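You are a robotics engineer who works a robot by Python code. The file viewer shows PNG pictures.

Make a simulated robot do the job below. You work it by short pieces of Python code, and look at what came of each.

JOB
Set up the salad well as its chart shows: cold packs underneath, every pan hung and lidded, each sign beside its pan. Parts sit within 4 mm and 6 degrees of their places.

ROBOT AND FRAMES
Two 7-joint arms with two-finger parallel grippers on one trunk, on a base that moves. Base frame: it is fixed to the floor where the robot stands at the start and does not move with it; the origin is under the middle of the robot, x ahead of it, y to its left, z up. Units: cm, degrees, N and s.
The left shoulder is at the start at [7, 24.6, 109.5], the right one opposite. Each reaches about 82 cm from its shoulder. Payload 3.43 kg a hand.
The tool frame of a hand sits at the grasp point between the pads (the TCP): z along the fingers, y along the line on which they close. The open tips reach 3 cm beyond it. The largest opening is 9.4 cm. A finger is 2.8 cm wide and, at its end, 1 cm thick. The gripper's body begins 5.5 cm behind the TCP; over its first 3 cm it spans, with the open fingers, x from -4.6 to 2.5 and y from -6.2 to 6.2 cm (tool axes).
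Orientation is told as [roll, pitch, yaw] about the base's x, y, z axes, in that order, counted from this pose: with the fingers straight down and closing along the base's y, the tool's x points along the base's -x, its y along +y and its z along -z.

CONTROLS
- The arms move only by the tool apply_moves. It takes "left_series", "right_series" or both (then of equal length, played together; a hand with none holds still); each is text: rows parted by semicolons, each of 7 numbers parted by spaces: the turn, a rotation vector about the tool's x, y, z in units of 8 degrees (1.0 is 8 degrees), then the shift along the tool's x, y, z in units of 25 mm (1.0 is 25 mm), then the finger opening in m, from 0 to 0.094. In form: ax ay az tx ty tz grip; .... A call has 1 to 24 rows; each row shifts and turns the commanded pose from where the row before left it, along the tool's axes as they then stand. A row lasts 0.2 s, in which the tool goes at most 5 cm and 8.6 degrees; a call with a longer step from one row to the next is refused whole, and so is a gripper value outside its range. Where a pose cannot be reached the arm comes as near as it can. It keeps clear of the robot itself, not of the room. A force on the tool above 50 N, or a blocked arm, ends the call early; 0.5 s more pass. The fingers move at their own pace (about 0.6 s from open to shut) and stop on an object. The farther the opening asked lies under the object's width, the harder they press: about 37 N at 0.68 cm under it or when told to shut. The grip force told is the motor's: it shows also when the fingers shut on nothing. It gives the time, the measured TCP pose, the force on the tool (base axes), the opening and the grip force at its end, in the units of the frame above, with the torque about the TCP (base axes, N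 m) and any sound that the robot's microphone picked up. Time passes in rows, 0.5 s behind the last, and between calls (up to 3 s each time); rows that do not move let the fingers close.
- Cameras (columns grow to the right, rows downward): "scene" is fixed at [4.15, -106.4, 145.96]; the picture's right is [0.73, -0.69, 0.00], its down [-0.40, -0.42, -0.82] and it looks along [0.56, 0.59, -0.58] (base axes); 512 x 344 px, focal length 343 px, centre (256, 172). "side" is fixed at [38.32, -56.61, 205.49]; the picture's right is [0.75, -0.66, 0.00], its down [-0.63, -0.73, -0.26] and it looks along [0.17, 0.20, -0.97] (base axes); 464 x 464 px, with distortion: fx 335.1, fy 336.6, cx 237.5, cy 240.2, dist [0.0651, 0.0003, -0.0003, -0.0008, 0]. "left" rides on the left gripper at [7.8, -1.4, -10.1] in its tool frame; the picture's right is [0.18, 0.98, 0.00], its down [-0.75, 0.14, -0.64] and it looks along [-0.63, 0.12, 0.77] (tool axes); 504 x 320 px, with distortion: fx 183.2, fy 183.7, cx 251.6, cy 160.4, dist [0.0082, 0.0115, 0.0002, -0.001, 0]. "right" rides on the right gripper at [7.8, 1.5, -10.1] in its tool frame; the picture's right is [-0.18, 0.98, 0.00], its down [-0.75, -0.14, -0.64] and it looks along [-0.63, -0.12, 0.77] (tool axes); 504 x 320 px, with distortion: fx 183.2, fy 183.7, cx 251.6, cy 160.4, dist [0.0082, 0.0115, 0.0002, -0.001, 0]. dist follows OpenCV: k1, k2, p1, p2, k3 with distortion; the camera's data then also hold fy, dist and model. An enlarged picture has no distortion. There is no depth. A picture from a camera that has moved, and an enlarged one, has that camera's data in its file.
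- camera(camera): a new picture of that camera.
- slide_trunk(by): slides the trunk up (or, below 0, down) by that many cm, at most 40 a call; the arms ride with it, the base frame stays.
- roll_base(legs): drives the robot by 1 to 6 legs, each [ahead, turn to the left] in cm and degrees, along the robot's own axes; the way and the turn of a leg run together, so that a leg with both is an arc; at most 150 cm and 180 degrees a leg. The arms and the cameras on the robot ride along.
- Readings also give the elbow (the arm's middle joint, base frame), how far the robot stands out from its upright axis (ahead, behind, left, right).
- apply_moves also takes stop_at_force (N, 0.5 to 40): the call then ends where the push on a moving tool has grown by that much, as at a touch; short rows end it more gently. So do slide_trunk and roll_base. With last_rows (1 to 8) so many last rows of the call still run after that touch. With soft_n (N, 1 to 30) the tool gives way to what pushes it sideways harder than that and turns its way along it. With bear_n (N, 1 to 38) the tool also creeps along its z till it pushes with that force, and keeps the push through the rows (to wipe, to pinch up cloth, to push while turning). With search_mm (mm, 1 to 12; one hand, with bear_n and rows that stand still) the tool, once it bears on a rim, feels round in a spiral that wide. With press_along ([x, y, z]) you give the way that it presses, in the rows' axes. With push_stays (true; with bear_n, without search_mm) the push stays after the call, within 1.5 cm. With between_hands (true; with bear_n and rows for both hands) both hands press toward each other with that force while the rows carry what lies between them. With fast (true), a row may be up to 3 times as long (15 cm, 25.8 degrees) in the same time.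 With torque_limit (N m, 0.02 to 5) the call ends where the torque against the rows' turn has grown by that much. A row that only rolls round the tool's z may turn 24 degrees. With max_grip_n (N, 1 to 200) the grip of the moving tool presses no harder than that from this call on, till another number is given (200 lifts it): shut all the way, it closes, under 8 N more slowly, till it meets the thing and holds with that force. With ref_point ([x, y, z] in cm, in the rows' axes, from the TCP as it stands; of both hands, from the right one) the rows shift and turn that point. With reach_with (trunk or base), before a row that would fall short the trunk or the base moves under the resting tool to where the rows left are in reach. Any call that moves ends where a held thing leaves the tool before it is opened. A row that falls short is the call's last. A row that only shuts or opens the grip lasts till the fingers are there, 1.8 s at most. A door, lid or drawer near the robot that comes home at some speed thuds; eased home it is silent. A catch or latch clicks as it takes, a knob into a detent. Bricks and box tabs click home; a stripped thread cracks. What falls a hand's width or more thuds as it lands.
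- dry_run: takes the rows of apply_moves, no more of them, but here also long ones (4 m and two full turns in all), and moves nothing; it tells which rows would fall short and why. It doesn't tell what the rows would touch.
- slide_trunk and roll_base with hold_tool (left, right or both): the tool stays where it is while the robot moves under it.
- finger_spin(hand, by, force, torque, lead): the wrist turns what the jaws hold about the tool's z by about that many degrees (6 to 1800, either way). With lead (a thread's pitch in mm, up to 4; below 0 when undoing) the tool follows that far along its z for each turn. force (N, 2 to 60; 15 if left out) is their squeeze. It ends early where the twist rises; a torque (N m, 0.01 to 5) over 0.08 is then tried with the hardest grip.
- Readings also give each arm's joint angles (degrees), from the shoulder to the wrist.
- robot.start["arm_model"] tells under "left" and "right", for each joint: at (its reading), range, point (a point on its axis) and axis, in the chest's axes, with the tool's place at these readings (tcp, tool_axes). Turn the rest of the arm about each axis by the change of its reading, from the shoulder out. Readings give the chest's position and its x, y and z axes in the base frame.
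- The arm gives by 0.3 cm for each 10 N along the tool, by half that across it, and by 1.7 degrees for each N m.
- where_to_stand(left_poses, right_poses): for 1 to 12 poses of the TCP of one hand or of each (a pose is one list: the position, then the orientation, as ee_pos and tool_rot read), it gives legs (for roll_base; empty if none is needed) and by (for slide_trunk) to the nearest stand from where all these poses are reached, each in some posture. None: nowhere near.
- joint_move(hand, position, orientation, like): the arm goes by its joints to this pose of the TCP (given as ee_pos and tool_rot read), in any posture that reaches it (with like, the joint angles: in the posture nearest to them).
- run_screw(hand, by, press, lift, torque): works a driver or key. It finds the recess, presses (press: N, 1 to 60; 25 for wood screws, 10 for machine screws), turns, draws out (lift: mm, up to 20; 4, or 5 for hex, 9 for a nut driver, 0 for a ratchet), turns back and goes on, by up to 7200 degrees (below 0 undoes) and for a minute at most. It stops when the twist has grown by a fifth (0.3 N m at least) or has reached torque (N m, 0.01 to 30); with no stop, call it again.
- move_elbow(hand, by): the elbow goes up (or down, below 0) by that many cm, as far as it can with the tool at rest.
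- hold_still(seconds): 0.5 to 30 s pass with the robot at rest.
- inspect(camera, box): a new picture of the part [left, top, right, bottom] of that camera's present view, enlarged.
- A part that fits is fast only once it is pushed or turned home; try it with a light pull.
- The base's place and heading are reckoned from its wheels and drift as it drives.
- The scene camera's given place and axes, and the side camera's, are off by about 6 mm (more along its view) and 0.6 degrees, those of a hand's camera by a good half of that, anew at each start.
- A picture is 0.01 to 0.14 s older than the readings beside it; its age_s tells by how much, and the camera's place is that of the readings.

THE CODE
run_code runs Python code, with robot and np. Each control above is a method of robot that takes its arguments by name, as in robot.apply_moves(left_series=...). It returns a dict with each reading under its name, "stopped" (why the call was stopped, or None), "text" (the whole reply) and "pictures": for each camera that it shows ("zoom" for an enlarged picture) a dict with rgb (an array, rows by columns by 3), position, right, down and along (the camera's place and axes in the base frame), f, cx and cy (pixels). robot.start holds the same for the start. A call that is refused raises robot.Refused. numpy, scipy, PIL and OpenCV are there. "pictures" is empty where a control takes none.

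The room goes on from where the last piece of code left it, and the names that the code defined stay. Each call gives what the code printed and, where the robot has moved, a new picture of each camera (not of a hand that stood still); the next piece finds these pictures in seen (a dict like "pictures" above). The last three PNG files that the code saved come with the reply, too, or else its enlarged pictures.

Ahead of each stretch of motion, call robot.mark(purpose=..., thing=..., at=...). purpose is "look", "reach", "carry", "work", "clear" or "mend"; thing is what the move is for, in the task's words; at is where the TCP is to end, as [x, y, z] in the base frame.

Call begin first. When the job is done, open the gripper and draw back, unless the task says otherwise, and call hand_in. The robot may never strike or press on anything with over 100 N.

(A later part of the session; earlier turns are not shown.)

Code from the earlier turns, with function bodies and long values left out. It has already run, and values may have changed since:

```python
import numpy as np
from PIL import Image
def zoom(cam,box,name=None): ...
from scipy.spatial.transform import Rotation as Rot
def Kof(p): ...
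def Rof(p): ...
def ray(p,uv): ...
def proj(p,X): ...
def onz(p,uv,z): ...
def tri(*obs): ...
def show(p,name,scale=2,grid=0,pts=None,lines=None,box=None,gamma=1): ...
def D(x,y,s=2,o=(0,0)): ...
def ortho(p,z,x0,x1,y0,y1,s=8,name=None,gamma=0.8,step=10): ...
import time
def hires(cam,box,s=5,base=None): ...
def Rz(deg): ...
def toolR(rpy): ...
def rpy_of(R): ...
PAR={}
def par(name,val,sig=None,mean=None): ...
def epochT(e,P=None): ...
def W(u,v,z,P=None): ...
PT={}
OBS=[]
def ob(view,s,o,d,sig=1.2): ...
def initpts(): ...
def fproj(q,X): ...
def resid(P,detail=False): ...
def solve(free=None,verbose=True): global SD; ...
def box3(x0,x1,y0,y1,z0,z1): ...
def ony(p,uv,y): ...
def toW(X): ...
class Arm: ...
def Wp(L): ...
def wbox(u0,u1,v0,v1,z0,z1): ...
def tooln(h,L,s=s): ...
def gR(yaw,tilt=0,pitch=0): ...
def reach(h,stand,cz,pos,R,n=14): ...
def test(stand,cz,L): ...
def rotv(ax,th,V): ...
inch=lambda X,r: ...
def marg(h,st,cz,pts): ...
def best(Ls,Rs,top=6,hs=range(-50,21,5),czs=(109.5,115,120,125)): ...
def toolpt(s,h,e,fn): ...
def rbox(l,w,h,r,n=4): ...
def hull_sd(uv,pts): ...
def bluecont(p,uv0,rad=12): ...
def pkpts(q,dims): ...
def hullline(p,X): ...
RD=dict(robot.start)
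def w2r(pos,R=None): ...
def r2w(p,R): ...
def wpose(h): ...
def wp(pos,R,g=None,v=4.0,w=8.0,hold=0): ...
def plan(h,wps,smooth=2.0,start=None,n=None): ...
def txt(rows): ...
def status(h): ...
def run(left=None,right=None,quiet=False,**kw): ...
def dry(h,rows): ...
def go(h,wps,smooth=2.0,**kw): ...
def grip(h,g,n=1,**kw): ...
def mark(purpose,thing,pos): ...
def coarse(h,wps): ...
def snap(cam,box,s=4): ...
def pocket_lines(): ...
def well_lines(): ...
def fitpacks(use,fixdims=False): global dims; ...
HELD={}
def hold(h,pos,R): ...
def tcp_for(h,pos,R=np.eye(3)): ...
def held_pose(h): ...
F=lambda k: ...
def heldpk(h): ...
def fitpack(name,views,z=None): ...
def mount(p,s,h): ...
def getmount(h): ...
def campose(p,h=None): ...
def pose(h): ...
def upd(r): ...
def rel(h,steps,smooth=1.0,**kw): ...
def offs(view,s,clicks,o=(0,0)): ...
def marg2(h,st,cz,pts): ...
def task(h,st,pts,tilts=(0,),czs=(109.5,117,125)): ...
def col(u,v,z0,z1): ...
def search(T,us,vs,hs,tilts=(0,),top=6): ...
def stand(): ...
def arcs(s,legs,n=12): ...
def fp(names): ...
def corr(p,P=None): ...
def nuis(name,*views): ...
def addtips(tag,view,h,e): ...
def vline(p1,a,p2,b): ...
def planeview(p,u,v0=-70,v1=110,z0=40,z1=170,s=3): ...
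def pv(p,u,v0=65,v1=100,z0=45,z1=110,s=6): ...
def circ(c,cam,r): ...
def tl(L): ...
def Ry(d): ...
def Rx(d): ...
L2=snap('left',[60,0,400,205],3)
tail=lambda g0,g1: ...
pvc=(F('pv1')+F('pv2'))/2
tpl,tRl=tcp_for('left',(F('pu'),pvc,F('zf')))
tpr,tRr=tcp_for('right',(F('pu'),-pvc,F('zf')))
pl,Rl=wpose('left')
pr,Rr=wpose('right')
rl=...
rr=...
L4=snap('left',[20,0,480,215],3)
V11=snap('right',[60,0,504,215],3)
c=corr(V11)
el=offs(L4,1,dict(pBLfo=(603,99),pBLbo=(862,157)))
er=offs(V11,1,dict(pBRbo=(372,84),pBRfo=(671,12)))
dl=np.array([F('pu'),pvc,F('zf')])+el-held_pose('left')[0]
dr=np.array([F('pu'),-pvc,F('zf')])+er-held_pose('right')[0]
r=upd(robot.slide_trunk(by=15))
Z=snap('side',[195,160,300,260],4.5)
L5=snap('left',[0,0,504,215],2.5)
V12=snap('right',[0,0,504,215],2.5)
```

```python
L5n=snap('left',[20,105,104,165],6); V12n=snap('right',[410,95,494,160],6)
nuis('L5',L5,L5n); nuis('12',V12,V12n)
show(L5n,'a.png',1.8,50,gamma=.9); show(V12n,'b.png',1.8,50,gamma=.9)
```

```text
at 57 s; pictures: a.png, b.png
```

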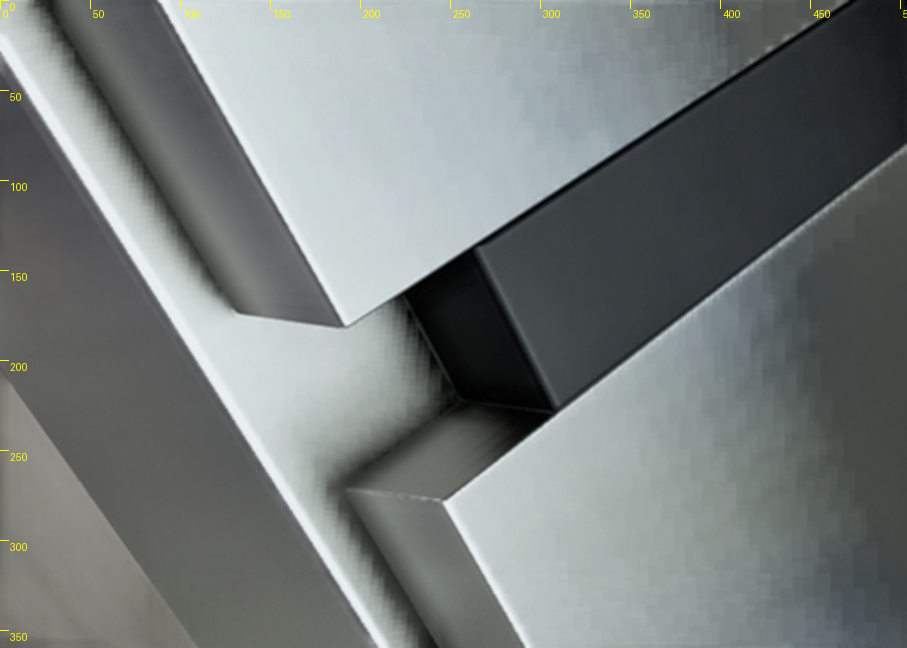

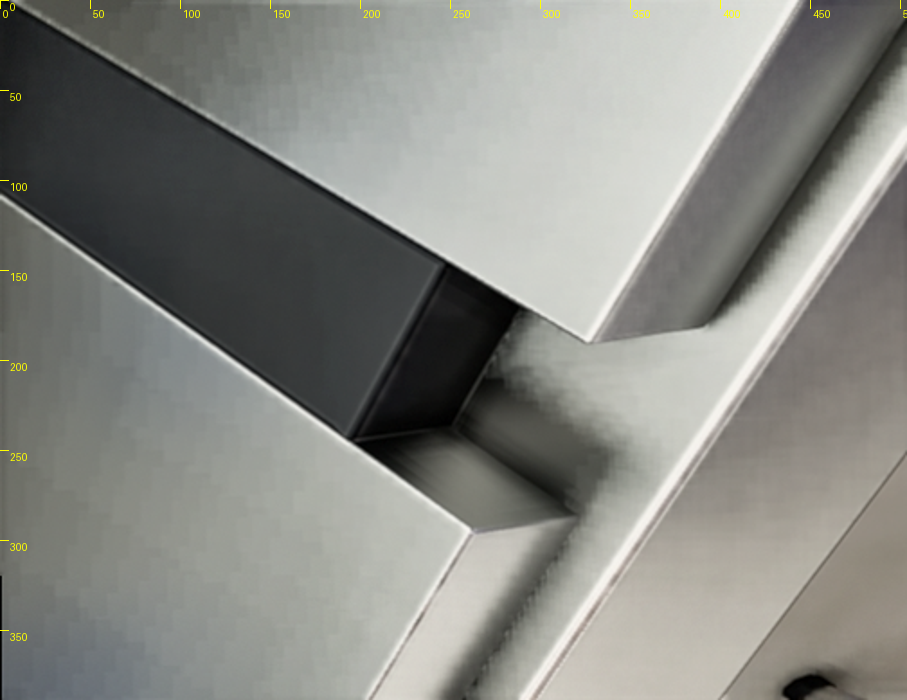

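```python
par('zseat',86.8); par('a4',16.3)
for lr,sv in(('L',1),('R',-1)):
    PT['nw'+lr]=lambda P,sv=sv:W(-P['a4'],sv*P['n'],P['zl'],P)
    PT['ns'+lr]=lambda P,sv=sv:W(-P['a3'],sv*P['n'],P['zseat'],P)
    PT['nsw'+lr]=lambda P,sv=sv:W(-P['a4'],sv*P['n'],P['zseat'],P)
ob(L5n,1.8,(0,0),dict(nFL=(345,326),nFR=(445,500),nwL=(236,313),nwR=(345,489),nsL=(475,245),nsR=(557,411),nswR=(461,399)),1.5)
ob(V12n,1.8,(0,0),dict(nFR=(591,342),nFL=(473,532),nwR=(706,326),nwL=(577,514),nsR=(447,261),nsL=(355,439),nswL=(451,426)),1.5)
ob(L5,1.1,(0,0),dict(lBL=(971,113),dBL=(1037,74),pBLfo=(632,59),pBLbo=(766,89),pFRfi=(374,340),pBRfi=(598,374),pBRbi=(692,389),pFLbi=(474,306)),1.5)
ob(V12,1.1,(0,0),dict(lBR=(355,60),dBR=(288,16),pBRbo=(581,50),pBRfo=(722,20),pFRbi=(887,288),pFLfi=(992,322),pBLbi=(661,375),pBLfi=(758,360)),1.5)
t=time.time();solve(verbose=False);print(time.time()-t)
L=resid(PAR,True);print([(l[0],l[1],l[2],l[3].round(1).tolist()) for l in L if np.linalg.norm(l[3])>3])
print({k:round(F(k),2) for k in 'a b a2 a4 b2 a3 b3 zd zl zseat n zt zf zp zs sv suL suR ztab zsign ztip'.split()},PAR['c_left'],PAR['c_right'],PAR['e1'],PAR['well'])
for k in ['barLf','barLb','barRf','barRb']: print(k,toW(PT[k](PAR)),end=';')
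robot.mark(purpose='reach',thing='middle bar',at=[round(float(x),1) for x in W(-7,9,97)])
r=robot.roll_base(legs=[[-14.5,1.0]]); EP=2; par('e2',PAR['e1'].copy(),[.6,.6,.6]); upd(r); print(r['stopped'],stand()); status('left');status('right')
L6=snap('left',[0,0,504,215],2.5); V13=snap('right',[0,0,504,215],2.5); nuis('L6',L6); nuis('13',V13)
show(corr(L6),'b.png',1.1,50,gamma=.9,lines=pocket_lines()+well_lines()); show(corr(V13),'c.png',1.1,50,gamma=.9,lines=pocket_lines()+well_lines())
```

```text
10.08234715461731
[('right', 0, 'oFl', [1.6, 2.8]), ('side', None, 'chBL', [0.8, -2.9]), ('scene', None, 'chTR', [3.0, -0.4]), ('left', 0, 'tL0mn', [0.7, 3.9]), ('left', 0, 'tL0mf', [0.2, -6.2]), ('left', 1, 'tL2mf', [-0.6, -5.6]), ('left', 1, 'tL2pf', [-0.2, 3.4]), ('right', 1, 'nsL', [-2.9, 1.3])]
{'a': 18.45, 'b': 22.96, 'a2': 16.29, 'a4': 16.3, 'b2': 17.77, 'a3': 15.23, 'b3': 16.54, 'zd': 89.14, 'zl': 88.59, 'zseat': 86.79, 'n': 1.2, 'zt': 78.11, 'zf': 78.73, 'zp': 79.36, 'zs': 90.96, 'sv': 21.01, 'suL': 10.8, 'suR': 8.14, 'ztab': 87.35, 'zsign': 90.02, 'ztip': 2.77} [-0.06 -0.06 -0.11  0.01  0.12 -0.01] [-0.08  0.21  0.6  -0.33 -0.31 -0.1 ] [ 0.79 -0.27  0.13] [ 70.12 -24.3   -7.28]
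barLf [-25.84  50.09  79.88];barLb [-23.64  50.09  79.86];barRf [-25.81  17.65  79.83];barRb [-23.67  17.61  79.93];None [-47.95   0.35   3.11]
left well [-7.3   9.33 97.45] rpy [ -0.19  -0.18 -89.02] open 6.96 gripF 0.0 F [0.5, 0.4, -0.4] T [0.02, 0.02, 0.02] q [142.3, -14.2, 23.1, 113.3, 0.5, -31.6, -50.6] elb [48.82, -3.21, 144.82] chest z 124.56
right well [-6.96 -8.35 97.12] rpy [-0.08  0.03 91.01] open 7.03 gripF 0.1 F [-0.3, 1.1, -0.1] T [0.0, 0.03, 0.01] q [106.9, 36.7, 58.4, 118.5, -66.1, -76.9, 11.3] elb [49.65, -59.26, 130.35] chest z 124.56
at 59 s; pictures: scene, right, left, side, b.png, c.png
```

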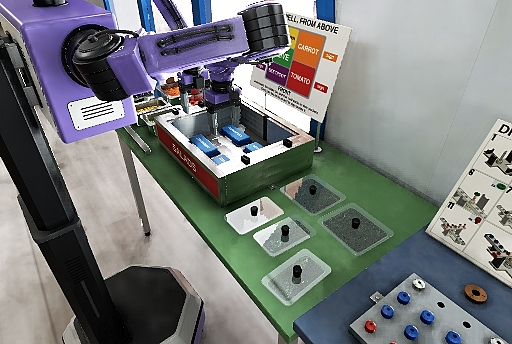

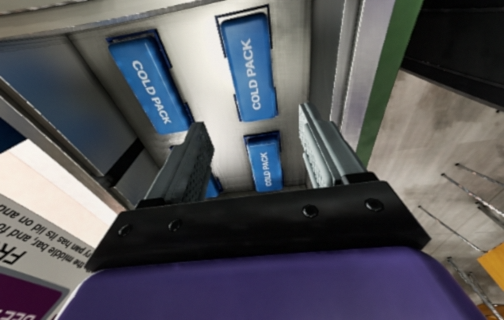

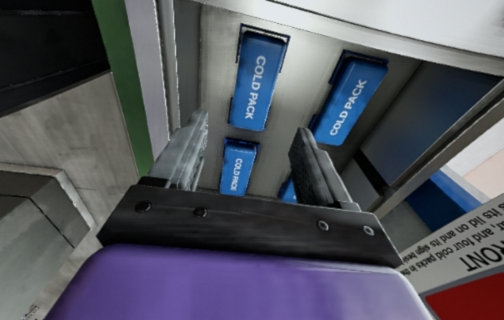

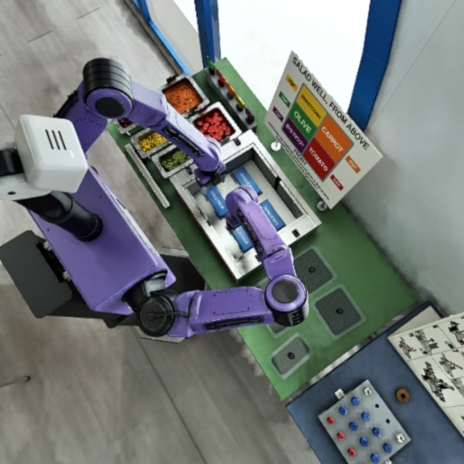

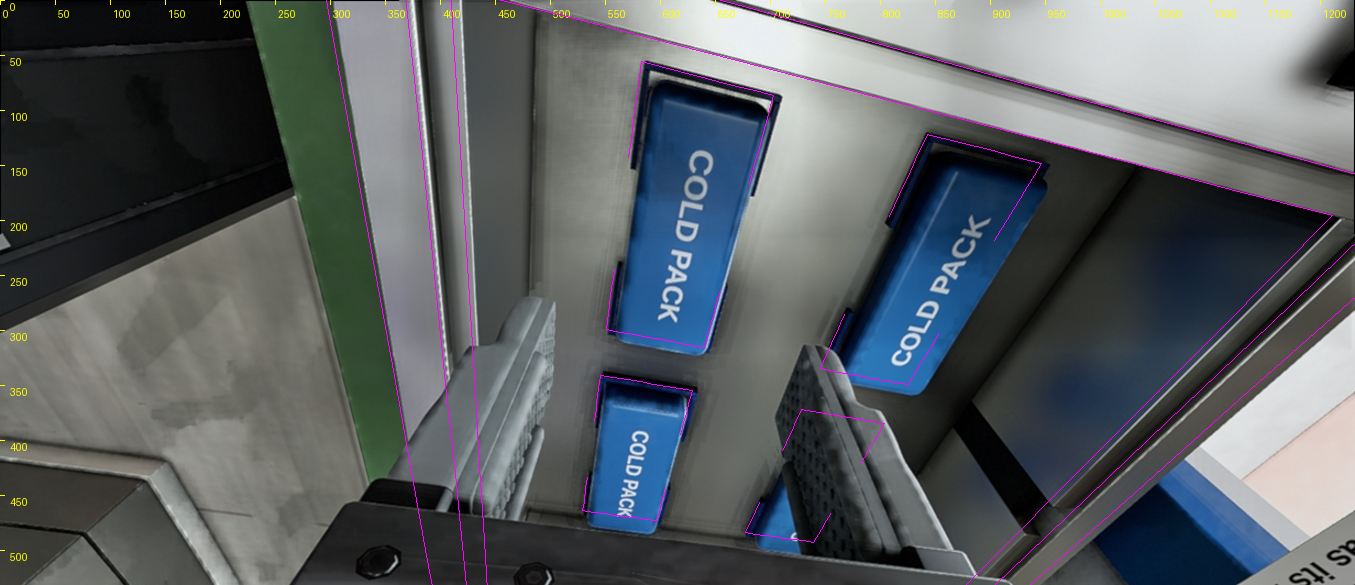

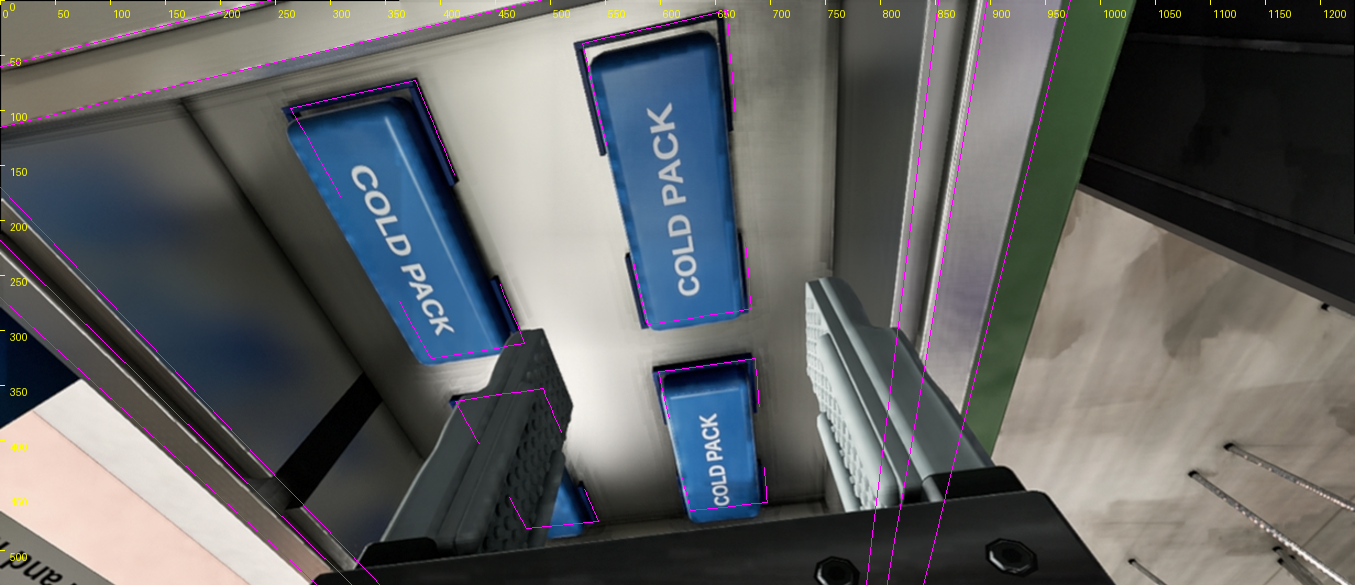

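```python
ob(L6,1.1,(0,0),dict(pFLfo=(646,64),pFLbo=(779,98),pBLfo=(932,135),pBLbo=(1046,165),pFRfi=(604,377),pFRbi=(695,391),lBL=(1340,216),nBL=(1056,506),nBR=(1024,536)),1.5)
ob(V13,1.1,(0,0),dict(pFRbo=(577,44),pFRfo=(721,13),pBRbo=(285,108),pBRfo=(412,80),pFLbi=(656,373),pFLfi=(751,359),pBLbi=(451,402),nBR=(248,479),nBL=(283,510),pFRbi=(644,326)),1.5)
solve(free=['e2','v_L6','v_13']); print(stand())
bar=np.mean([toW(PT[k](PAR)) for k in ['barLf','barLb','barRf','barRb']],0); print(bar)
gb=np.array([bar[0]-.3,bar[1],81.5])
Rb=gR(-90)
A=[wp((-20,42,94),Rb),wp((-25,41,92),Rb),wp((-25,36,88),Rb),wp((gb[0],gb[1],84),Rb),wp(gb,Rb),wp((-27,36,84),Rb),wp((-27,45,92.5),Rb),wp((-15,36,96),gR(-70)),wp((-5,10,96),gR(0)),wp((0,0,94),gR(0)),wp((0,0,90.2),gR(0))]
_=dry('left',coarse('left',A))
for tl_ in(20,):
    Rt=Rx(-tl_)@Rb; print(Rt[:,2])
    _=dry('left',coarse('left',[wp((-20,33,95),Rt),wp((gb[0],gb[1]+1,92),Rt),wp(gb+[0,1,0],Rt),wp((gb[0],gb[1]+1,93),Rt),wp((-15,30,96),Rz(20)@Rt),wp((-5,10,96),Rz(90)@Rt),wp((0,0,94),Rz(90)@Rt),wp((0,0,90.2),Rz(90)@Rt)]))
```

```text
rms px 1.7853632040190879
[('right', 0, 'oFl', [1.6, 2.8]), ('side', None, 'chBL', [0.8, -2.9]), ('scene', None, 'chTR', [3.0, -0.4]), ('left', 0, 'tL0mn', [0.7, 3.9]), ('left', 0, 'tL0mf', [0.2, -6.2]), ('left', 1, 'tL2mf', [-0.6, -5.6]), ('left', 1, 'tL2pf', [-0.2, 3.4]), ('right', 1, 'nsL', [-2.9, 1.3]), ('left', 2, 'nBL', [-3.0, -1.1]), ('left', 2, 'nBR', [0.8, -3.3]), ('right', 2, 'nBR', [17.6, -1.4]), ('right', 2, 'nBL', [13.2, -1.2])]
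e2 [ 0.6  -0.21  0.24] +- [0.08 0.08 0.13]
v_L6 [ 0.01 -0.04 -0.07  0.07  0.04 -0.09] +- [0.07 0.07 0.05 0.11 0.11 0.11]
v_13 [-0.01  0.04 -0.12 -0.11  0.11  0.12] +- [0.07 0.07 0.07 0.12 0.12 0.12]
[-48.14   0.29   3.23]
[-24.74  33.86  79.88]
dry left 11 every row is in reach
[ 0.   -0.34 -0.94]
dry left 8 left hand would fall short: row 8 (row 8: the arm would meet the other arm; short by 2.1 cm and 0.0 degrees; the last pose is in reach with the trunk moved by -25.0 cm; with reach_with the robot looks for a place from which the rows are in reach)
at 59 s; pictures: scene, side
```

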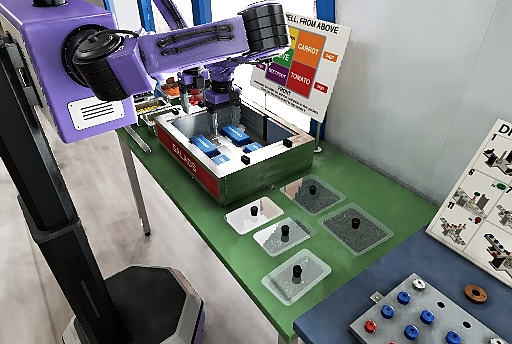

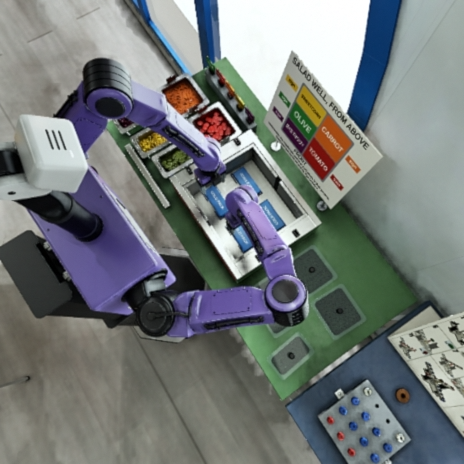

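```python
OBS[:]=[o for o in OBS if not(o[0] is V13 and o[1] in('nBR','nBL'))]
solve(free=['e2','v_L6','v_13'],verbose=False); print(PAR['e2'])
Rpark=Rx(45)@gR(90); print(Rpark[:,2])
rl,Sl=plan('left',[wp((-13,28,96),Rb,g=.04),wp((-22,40,93.5),Rb,v=3.5),wp((-25.3,38.5,91.5),Rb,v=2.5)])
rr,_=plan('right',[wp((-4,-20,101),Rx(15)@gR(90),g=.04),wp((0,-33,106),Rpark)],n=len(rl))
d1=dry('left',rl); d2=dry('right',rr)
if 'every row' in d1['text'] and 'every row' in d2['text']:
    mark('reach','middle bar',gb)
    r=run(left=rl,right=rr)
    L7=snap('left',[100,0,430,215],3); nuis('L7',L7)
    def barlines(c,R=np.eye(3)): return [[W(*(c+R@np.array(x))) for x in l] for l in box3(-1.09,1.09,-16.22,16.22,-1.77,0)]
    show(corr(L7),'a.png',1.2,50,gamma=.9,lines=barlines(bar)+well_lines(),pts=fp(['oFl','oFr','sFl','sFr']))
```

```text
[ 0.59 -0.25  0.15]
[ 0.    0.71 -0.71]
dry left 13 every row is in reach
dry right 13 every row is in reach
rows 13 clock 62.5 ["left joints allow a turn about the tool's z of: [120.0, -360.0]", "right joints allow a turn about the tool's z of: [230.0, -110.0]"]
left well [-25.21  38.49  91.68] rpy [ -0.06  -0.09 -90.1 ] open 3.97 gripF 0.0 F [-0.2, -0.1, 0.7] T [-0.01, -0.02, -0.01] q [142.1, 18.6, -26.8, 142.6, -36.3, 5.7, -92.0] elb [49.74, 15.67, 144.15] chest z 124.48
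right well [  0.15 -33.05 106.21] rpy [  0.27 -44.83  89.83] open 4.01 gripF 0.1 F [-0.2, -1.1, -0.5] T [-0.01, -0.02, 0.01] q [109.9, 83.7, 60.9, 96.1, -18.1, -86.6, -60.9] elb [30.46, -71.47, 125.11] chest z 124.48
at 63 s; pictures: scene, right, left, side, a.png
```

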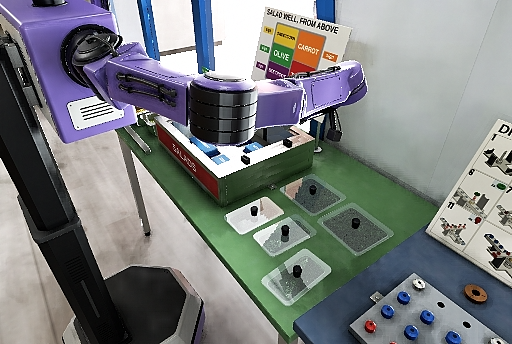

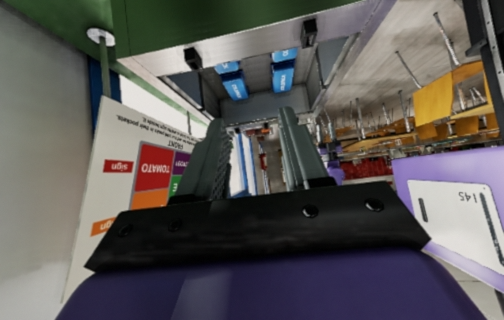

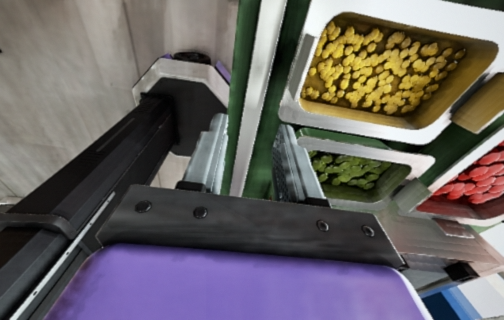

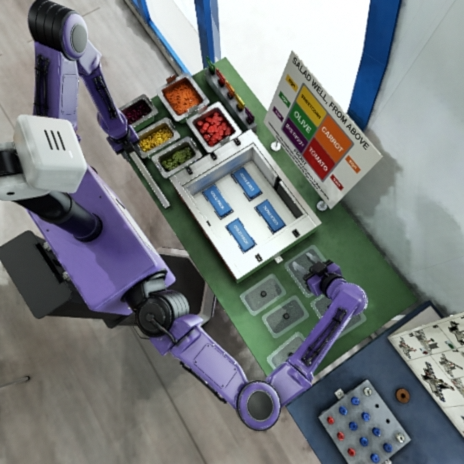

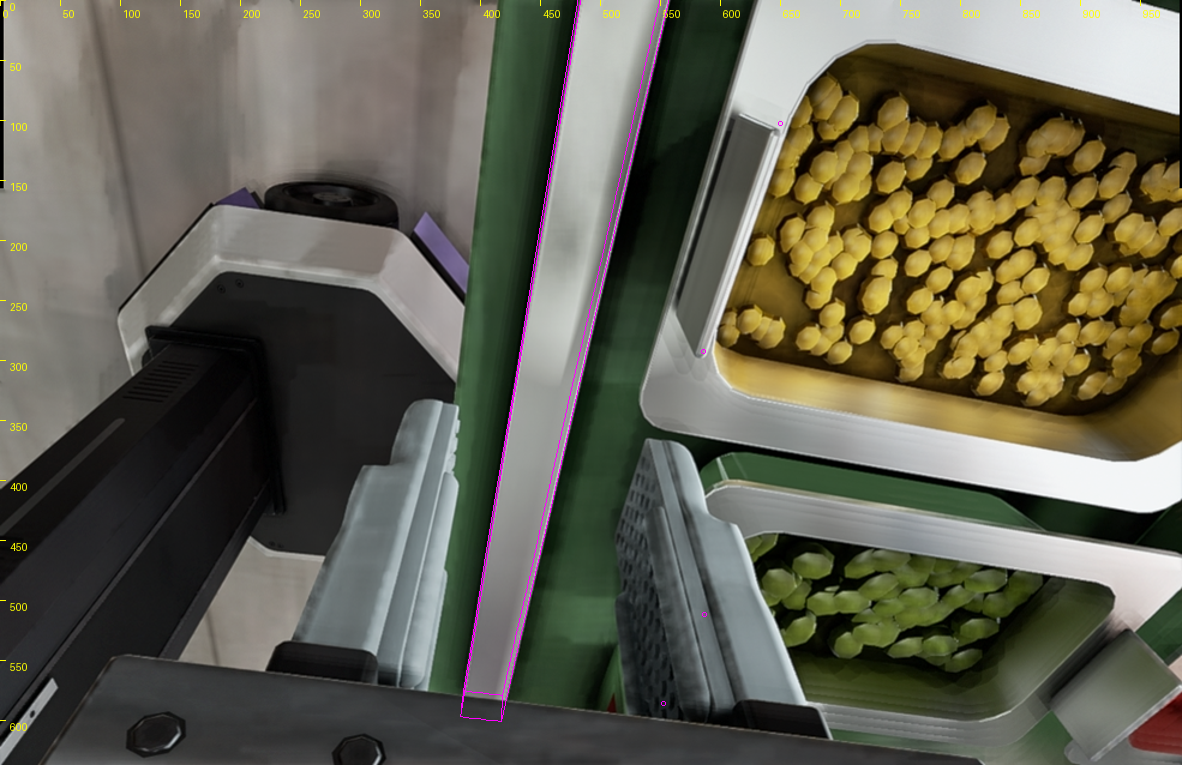

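```python
rl,_=plan('left',[wp((-25.1,35.6,87.5),Rb,v=1.6),wp((gb[0],gb[1],84),Rb,v=1.6),wp(gb,Rb,v=1.5)],smooth=1.5)
rl=np.vstack([rl]+tail(.04,.014))
d1=dry('left',rl)
if 'every row' in d1['text']:
    r=run(left=rl)
    L8=snap('left',[150,0,330,215],3); nuis('L8',L8)
    p,R=wpose('left')
    show(corr(L8),'a.png',1.2,50,gamma=.9,lines=barlines(np.array([p[0],bar[1],bar[2]])))
    Z=snap('side',[115,130,180,215],5.4); show(corr(Z),'b.png',1.6,lines=barlines(np.array([p[0],bar[1],bar[2]])))
```

```text
dry left 12 every row is in reach
rows 12 clock 65.8 ["left joints allow a turn about the tool's z of: [110.0, -360.0]"]
left well [-25.2   34.14  81.34] rpy [  0.18   0.3  -90.03] open 2.15 gripF 36.7 F [0.6, 0.8, -0.5] T [0.03, 0.0, 0.02] q [112.3, 8.9, -12.5, 132.3, -27.8, 25.1, -92.4] elb [58.07, 9.76, 132.27] chest z 124.33
at 66 s; pictures: scene, left, side, a.png, b.png
```

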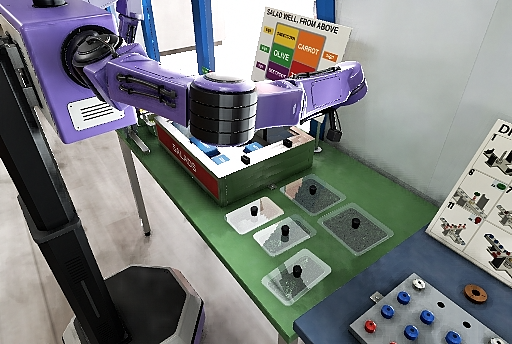

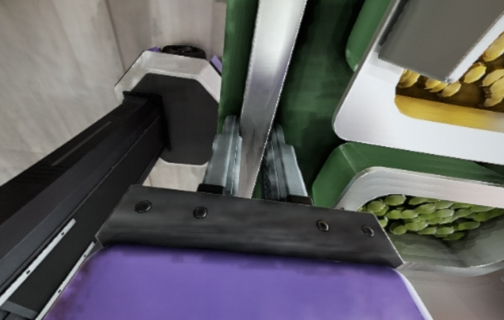

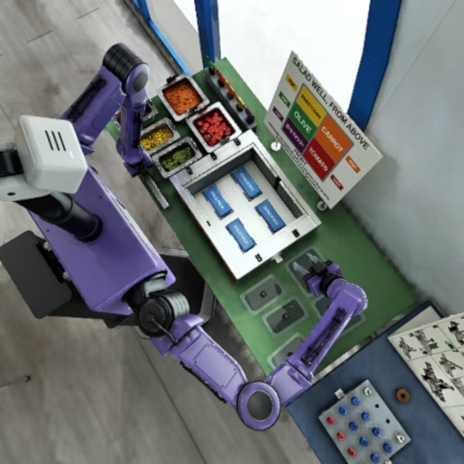

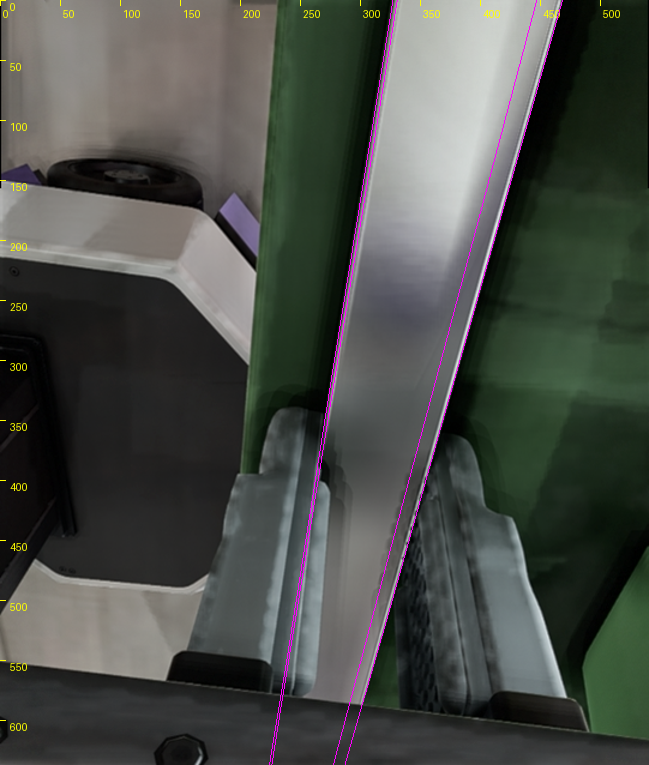

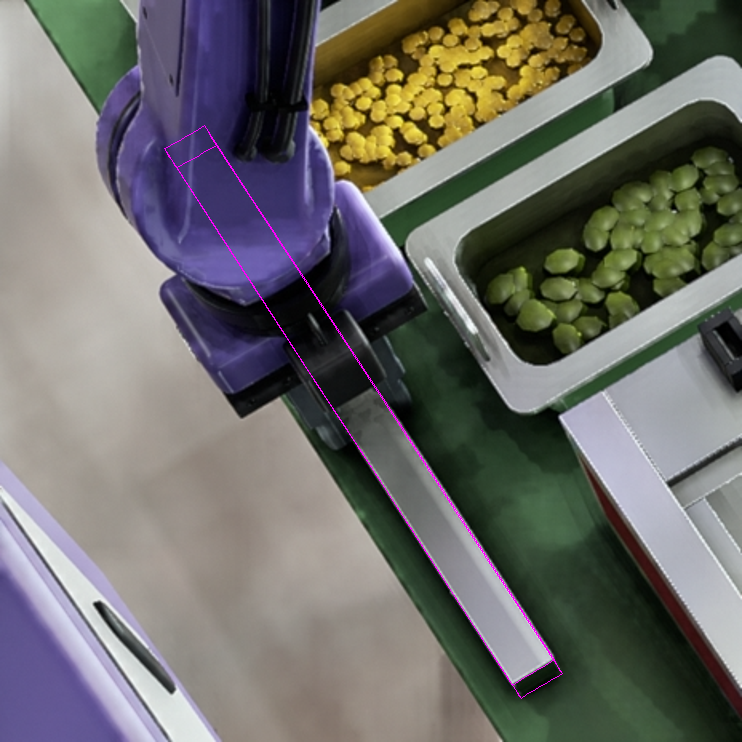

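```python
p,R=wpose('left'); hold('left',(p[0],bar[1],bar[2]),np.eye(3))
tp,tR=tcp_for('left',(0,0,F('zl')),Rz(90)); print(tp,rpy_of(tR))
rl,_=plan('left',[wp((-27,35.5,84),R,v=2),wp((-27,44,92.8),R,v=3),wp((-18,37,96),Rz(12)@R,v=4),wp((-2,4,96),tR,v=4),wp(tp+[0,0,3.3],tR,v=2.5)])
d1=dry('left',rl[:24]); print(len(rl))
if 'every row' in d1['text']:
    mark('carry','middle bar',tp)
    r=run(left=rl)
    def heldbar():
        c,Rh=held_pose('left'); return barlines(c,Rh)
    print(held_pose('left')[0],Rot.from_matrix(held_pose('left')[1]).as_euler('xyz',degrees=True))
    Z1=snap('side',[190,165,300,245],5.5); show(corr(Z1),'a.png',1.9,lines=heldbar(),gamma=1.2)
    V14=snap('right',[140,40,370,125],5); nuis('14',V14); show(corr(V14),'b.png',1.15,50,lines=heldbar()+well_lines())
```

```text
in hand [-0.28 -0.    1.47] [179.7   -0.18  89.97]
[-0.27  0.   90.05] [ 0.18  0.3  -0.03]
dry left 23 left hand would fall short: row 19 (row 19: the arm would meet the robot's body; short by 3.4 cm and 7.0 degrees; another posture of the arm reaches the last pose; with reach_with the robot looks for a place from which the rows are in reach)
23
at 66 s; pictures: scene, side
```

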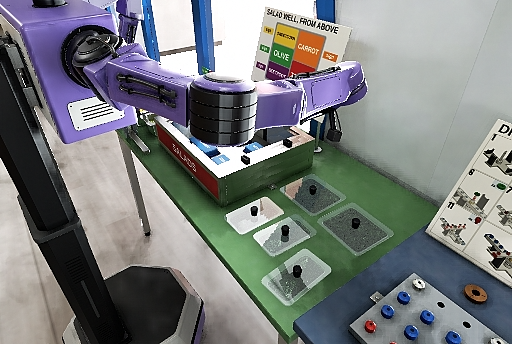

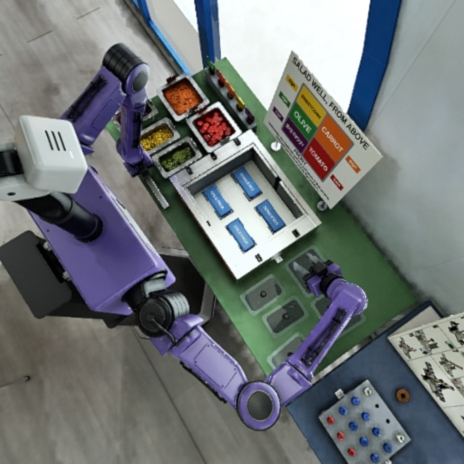

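```python
def dq(h,rows):
    t=robot.dry_run(**{h+'_series':txt(rows)})['text']; return 'OK' if 'every row' in t else t[:230]
pre=[wp((-27,35.5,84),R,v=2),wp((-27,44,92.8),R,v=3.3)]
var={
'fwd first':[wp((-18,38,96),Rz(12)@R,v=4.5),wp((2,22,96),Rz(55)@R,v=4.5),wp((1,2,96),tR,v=4.5),wp(tp+[0,0,3.3],tR,v=2.5)],
'turn first':[wp((-18,38,96),Rz(20)@R,v=4.5),wp((-8,26,96),tR,v=4.5),wp((0,2,96),tR,v=4.5),wp(tp+[0,0,3.3],tR,v=2.5)],
'turn last':[wp((-18,38,96),R,v=4.5),wp((-4,14,96),Rz(30)@R,v=4.5),wp((0,0,96),tR,v=4.5),wp(tp+[0,0,3.3],tR,v=2.5)],
'other way':[wp((-18,37,96),Rz(-12)@R,v=4),wp((-2,4,96),Rz(-90)@R,v=4),wp(tp+[0,0,3.3],Rz(-90)@R,v=2.5)],
'low':[wp((-18,38,95.2),Rz(12)@R,v=4.5),wp((-2,16,95),Rz(60)@R,v=4.5),wp(tp+[0,0,3.3],tR,v=3)],
'high':[wp((-18,40,100),Rz(12)@R,v=4.5),wp((-2,16,102),Rz(60)@R,v=4.5),wp(tp+[0,0,3.3],tR,v=4)],
}
for n,w in var.items():
    rl,_=plan('left',pre+w); print(n,len(rl),dq('left',rl[:24]))
```

```text
fwd first 22 OK
turn first 26 OK
turn last 25 left hand would fall short: row 20 (row 20: the arm would meet the robot's body; short by 1.8 cm and 8.0 degrees; another posture of the arm reaches the last pose; with reach_with the robot looks for a place from which the rows ar
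other way 23 OK
low 22 OK
high 22 OK
at 66 s; pictures: scene, side
```

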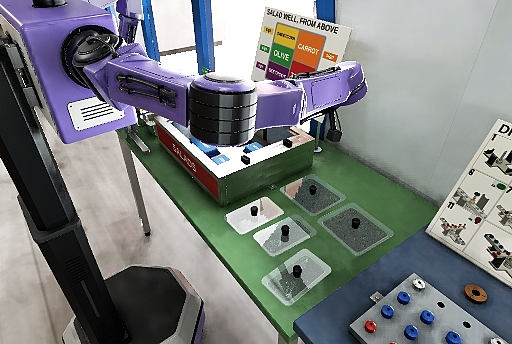

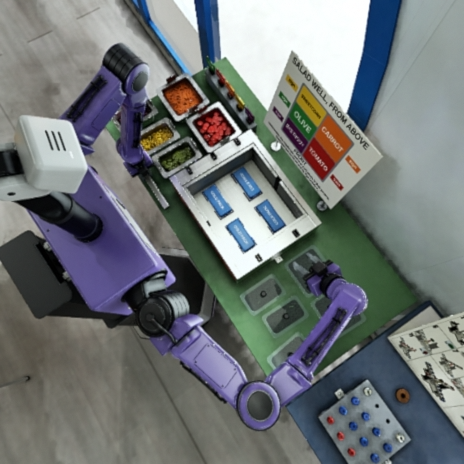

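```python
rl,_=plan('left',pre+var['fwd first'])
t_=dq('left',np.vstack([rl,[0,0,0,0,0,3.6/2.5,.014]])); print(t_)
if t_=='OK':
    mark('carry','middle bar',tp)
    r=run(left=rl)
    def heldbar():
        c,Rh=held_pose('left'); return barlines(c,Rh)
    print(held_pose('left')[0],Rot.from_matrix(held_pose('left')[1]).as_euler('xyz',degrees=True))
    Z1=snap('side',[190,165,300,245],5.5); show(corr(Z1),'a.png',1.9,lines=heldbar(),gamma=1.2)
    V14=snap('right',[140,40,370,125],5); nuis('14',V14); show(corr(V14),'b.png',1.15,50,lines=heldbar()+well_lines())
```

```text
OK
rows 22 clock 71.1 ["left joints allow a turn about the tool's z of: [270.0, -10.0]"]
left well [-0.01 -0.11 93.15] rpy [0.02 0.3  0.1 ] open 2.15 gripF 36.3 F [0.0, -0.1, -1.6] T [-0.02, 0.01, -0.03] q [120.8, -18.9, 27.8, 81.9, -10.2, -47.5, 57.0] elb [54.22, -5.96, 136.01] chest z 124.37
[ 0.26 -0.11 91.68] [ 0.01  0.16 90.13]
at 71 s; pictures: scene, left, side, a.png, b.png
```

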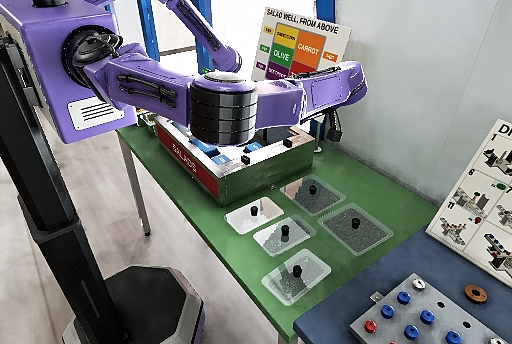

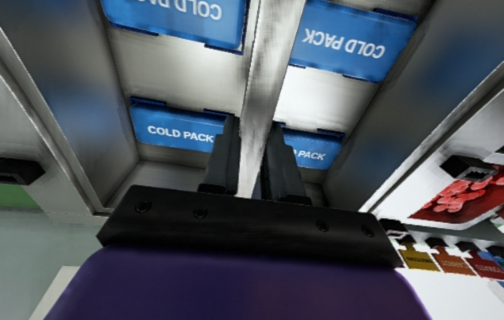

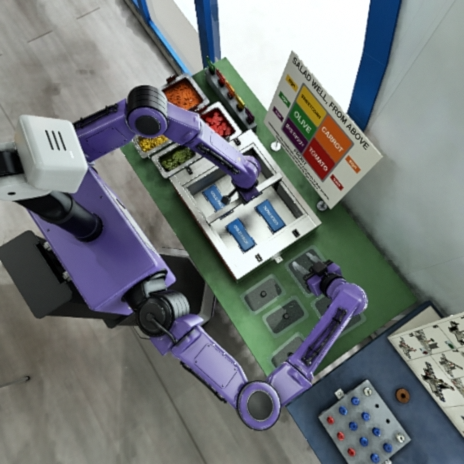

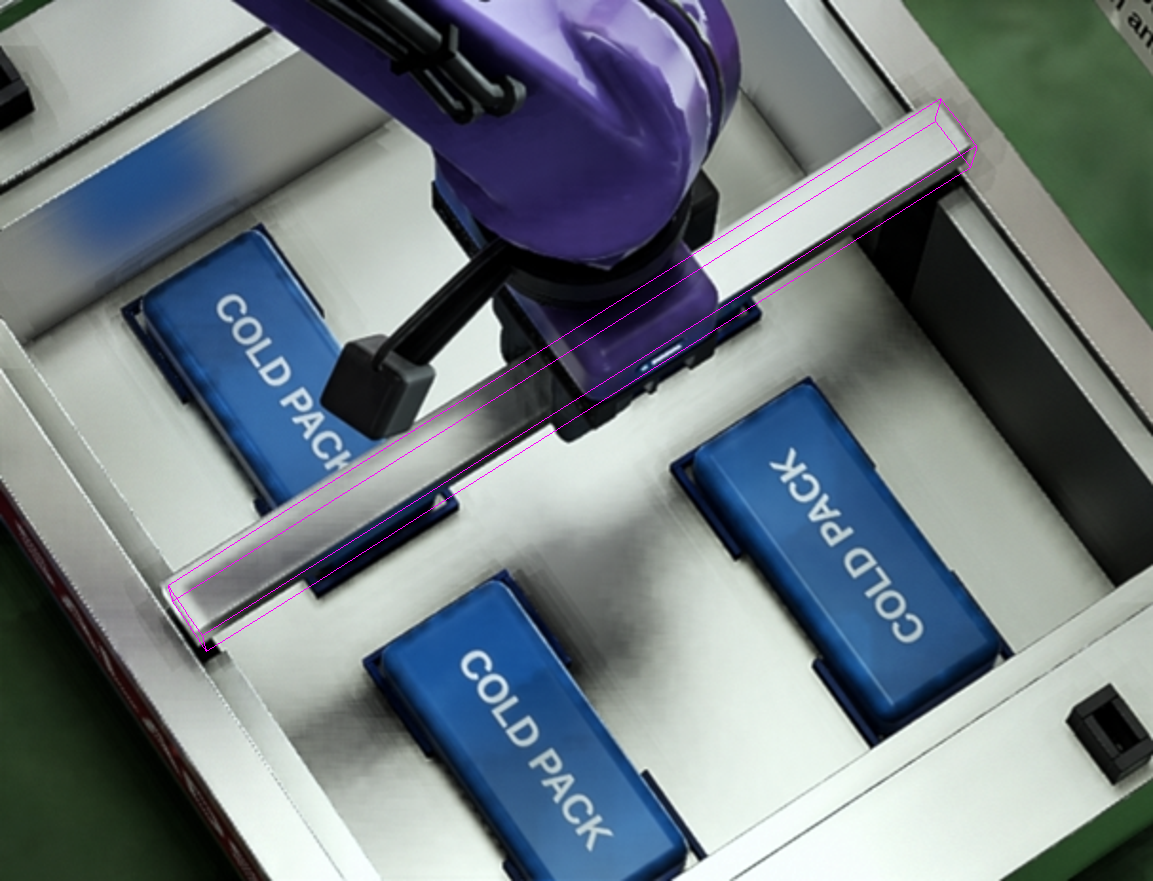

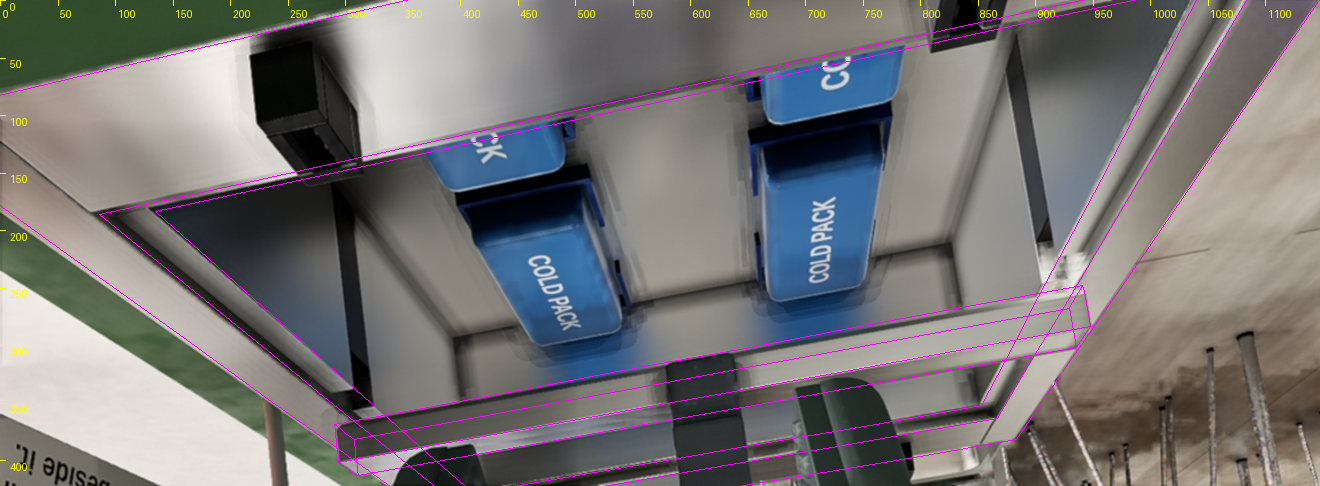

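```python
def around(view,X,rad,scale,lines=None,gamma=1,pts=None):
    c=corr(view) if 'cam' in view else view; uv=proj(c,X)[0]; box=tuple(int(round(x)) for x in(uv[0]-rad,uv[1]-rad,uv[0]+rad,uv[1]+rad))
    show(c,'/tmp/t.png',scale,0,lines=lines,box=box,gamma=gamma,pts=pts); return np.array(Image.open('/tmp/t.png')),box[:2]
def notch_lines():
    return [[W(su*F('a3'),-3,F('zl')),W(su*F('a3'),-F('n'),F('zl')),W(su*F('a4'),-F('n'),F('zl')),W(su*F('a4'),F('n'),F('zl')),W(su*F('a3'),F('n'),F('zl')),W(su*F('a3'),3,F('zl'))] for su in(-1,1)]+[[W(su*F('a4'),-4,F('zd')),W(su*F('a4'),4,F('zd'))] for su in(-1,1)]
ims=[];org=[]
for v in(Z1,V14):
    row=[]
    for su in(-1,1):
        im,o=around(v,W(su*15.7,0,90),55,5,lines=notch_lines(),gamma=1.1); row.append(im); org.append(o)
    ims.append(np.hstack(row))
Image.fromarray(np.vstack(ims)).save('a.png'); print(org)
```

```text
[(46, 270), (436, 25), (874, 207), (259, 320)]
at 71 s; pictures: t.png, a.png
```

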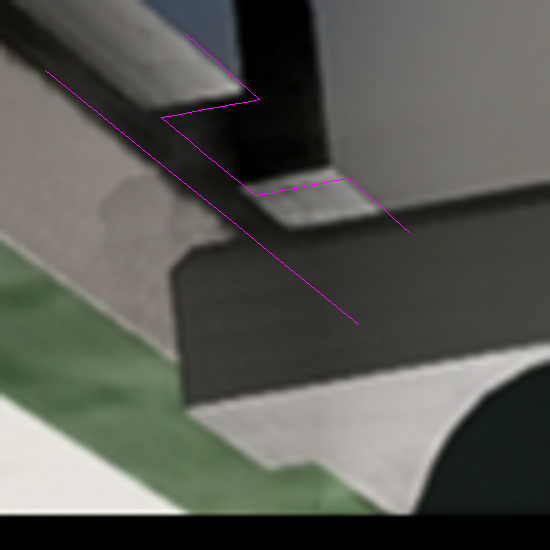

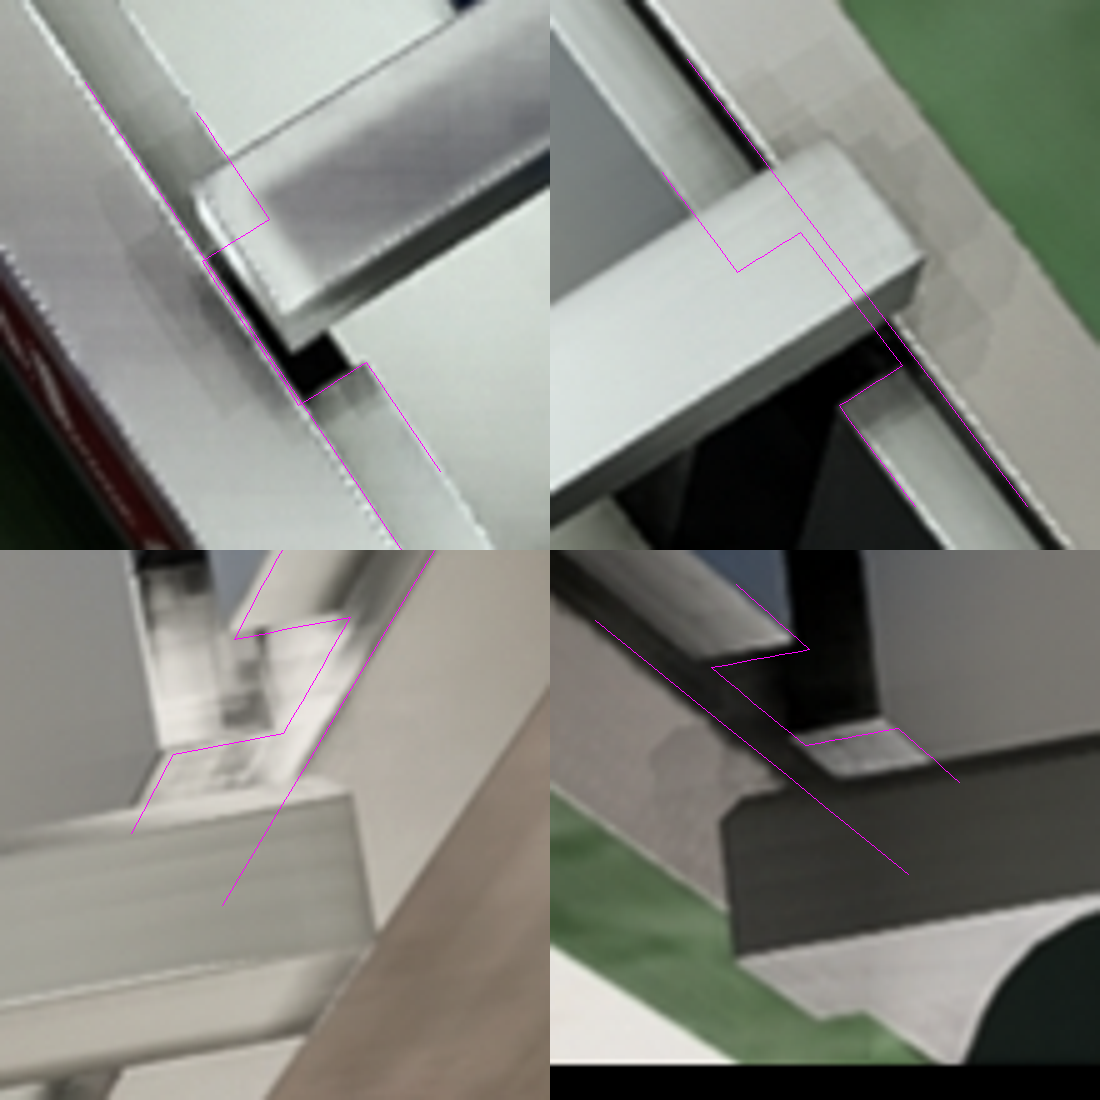

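```python
ob(V14,5,org[2],dict(nFL=(164,201),nFR=(228,82)),1); ob(V14,5,org[3],dict(nBR=(243,91),nBL=(334,168)),1); ob(V14,1.15,(0,0),dict(dBR=(94,212)),1.5)
solve(free=['v_14'],verbose=False); print(PAR['v_14'])
cz,cv_=corr(Z1),corr(V14); C=[]
for a,oa,b,ob_ in[((192,190),org[0],(300,485),org[2]),((280,318),org[0],(378,392),org[2]),((279,138),org[1],(270,468),org[3]),((374,258),org[1],(188,408),org[3])]:
    X,e=tri((cz,D(*a,5,oa)),(cv_,D(*b,5,ob_))); C.append(toW(X)); print(toW(X),e)
C=np.array(C); print(C.mean(0),'yaw',np.degrees(np.arctan2(C[2:,1].mean()-C[:2,1].mean(),32.4)))
```

```text
[-0.03  0.07  0.    0.07 -0.03  0.09]
[-16.09   1.12  91.73] [0.09, 0.09]
[-16.16  -1.03  91.75] [0.01, 0.01]
[16.26  1.08 91.75] [0.02, 0.02]
[16.28 -1.04 91.72] [0.0, 0.0]
[ 0.07  0.03 91.74] yaw -0.042184686943458644
at 71 s; pictures: none, as the robot has not moved
```

```python
z0=held_pose('left')[0][2]
r=rel('left',[((-.06,-.03,-.6),.4),((-.06,-.03,-3.55),.45)],stop_at_force=8); print(held_pose('left')[0], z0-held_pose('left')[0][2])
Z1=snap('side',[190,165,300,245],5.5); V14b=snap('right',[140,40,370,125],5); V14b['vk']='v_14'
def quad(views,Xs,rad,scale,name,lines=None,gamma=1.):
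    ims=[];org=[]
    for v in views:
        row=[]
        for X in Xs:
            im,o=around(v,X,rad,scale,lines=lines,gamma=gamma); row.append(im); org.append(o)
        ims.append(np.hstack(row))
    Image.fromarray(np.vstack(ims)).save(name); return org
import os
_show=show
def around(view,X,rad,scale,lines=None,gamma=1,pts=None):
    import io
    c=corr(view); uv=proj(c,X)[0]; box=tuple(int(round(x)) for x in(uv[0]-rad,uv[1]-rad)); box=box+(box[0]+2*rad,box[1]+2*rad)
    show(c,'/tmp/t.bmp',scale,0,lines=lines,box=box,gamma=gamma,pts=pts); return np.array(Image.open('/tmp/t.bmp')),box[:2]
_=quad([Z1,V14b],[W(-15.7,0,88.6),W(15.7,0,88.6)],55,3.5,'a.png')
```

```text
rows 10 clock 73.6 ["left joints allow a turn about the tool's z of: [270.0, -50.0]"]
left well [-0.07 -0.01 90.11] rpy [0.04 0.28 0.06] open 2.15 gripF 36.7 F [0.6, 0.6, 3.8] T [0.04, 0.06, -0.02] q [112.3, -14.2, 32.4, 79.0, -25.4, -49.1, 66.0] elb [56.17, -3.86, 132.76] chest z 124.28
[ 0.21 -0.02 88.65] 3.036145032306308
at 74 s; pictures: scene, left, side, a.png
```

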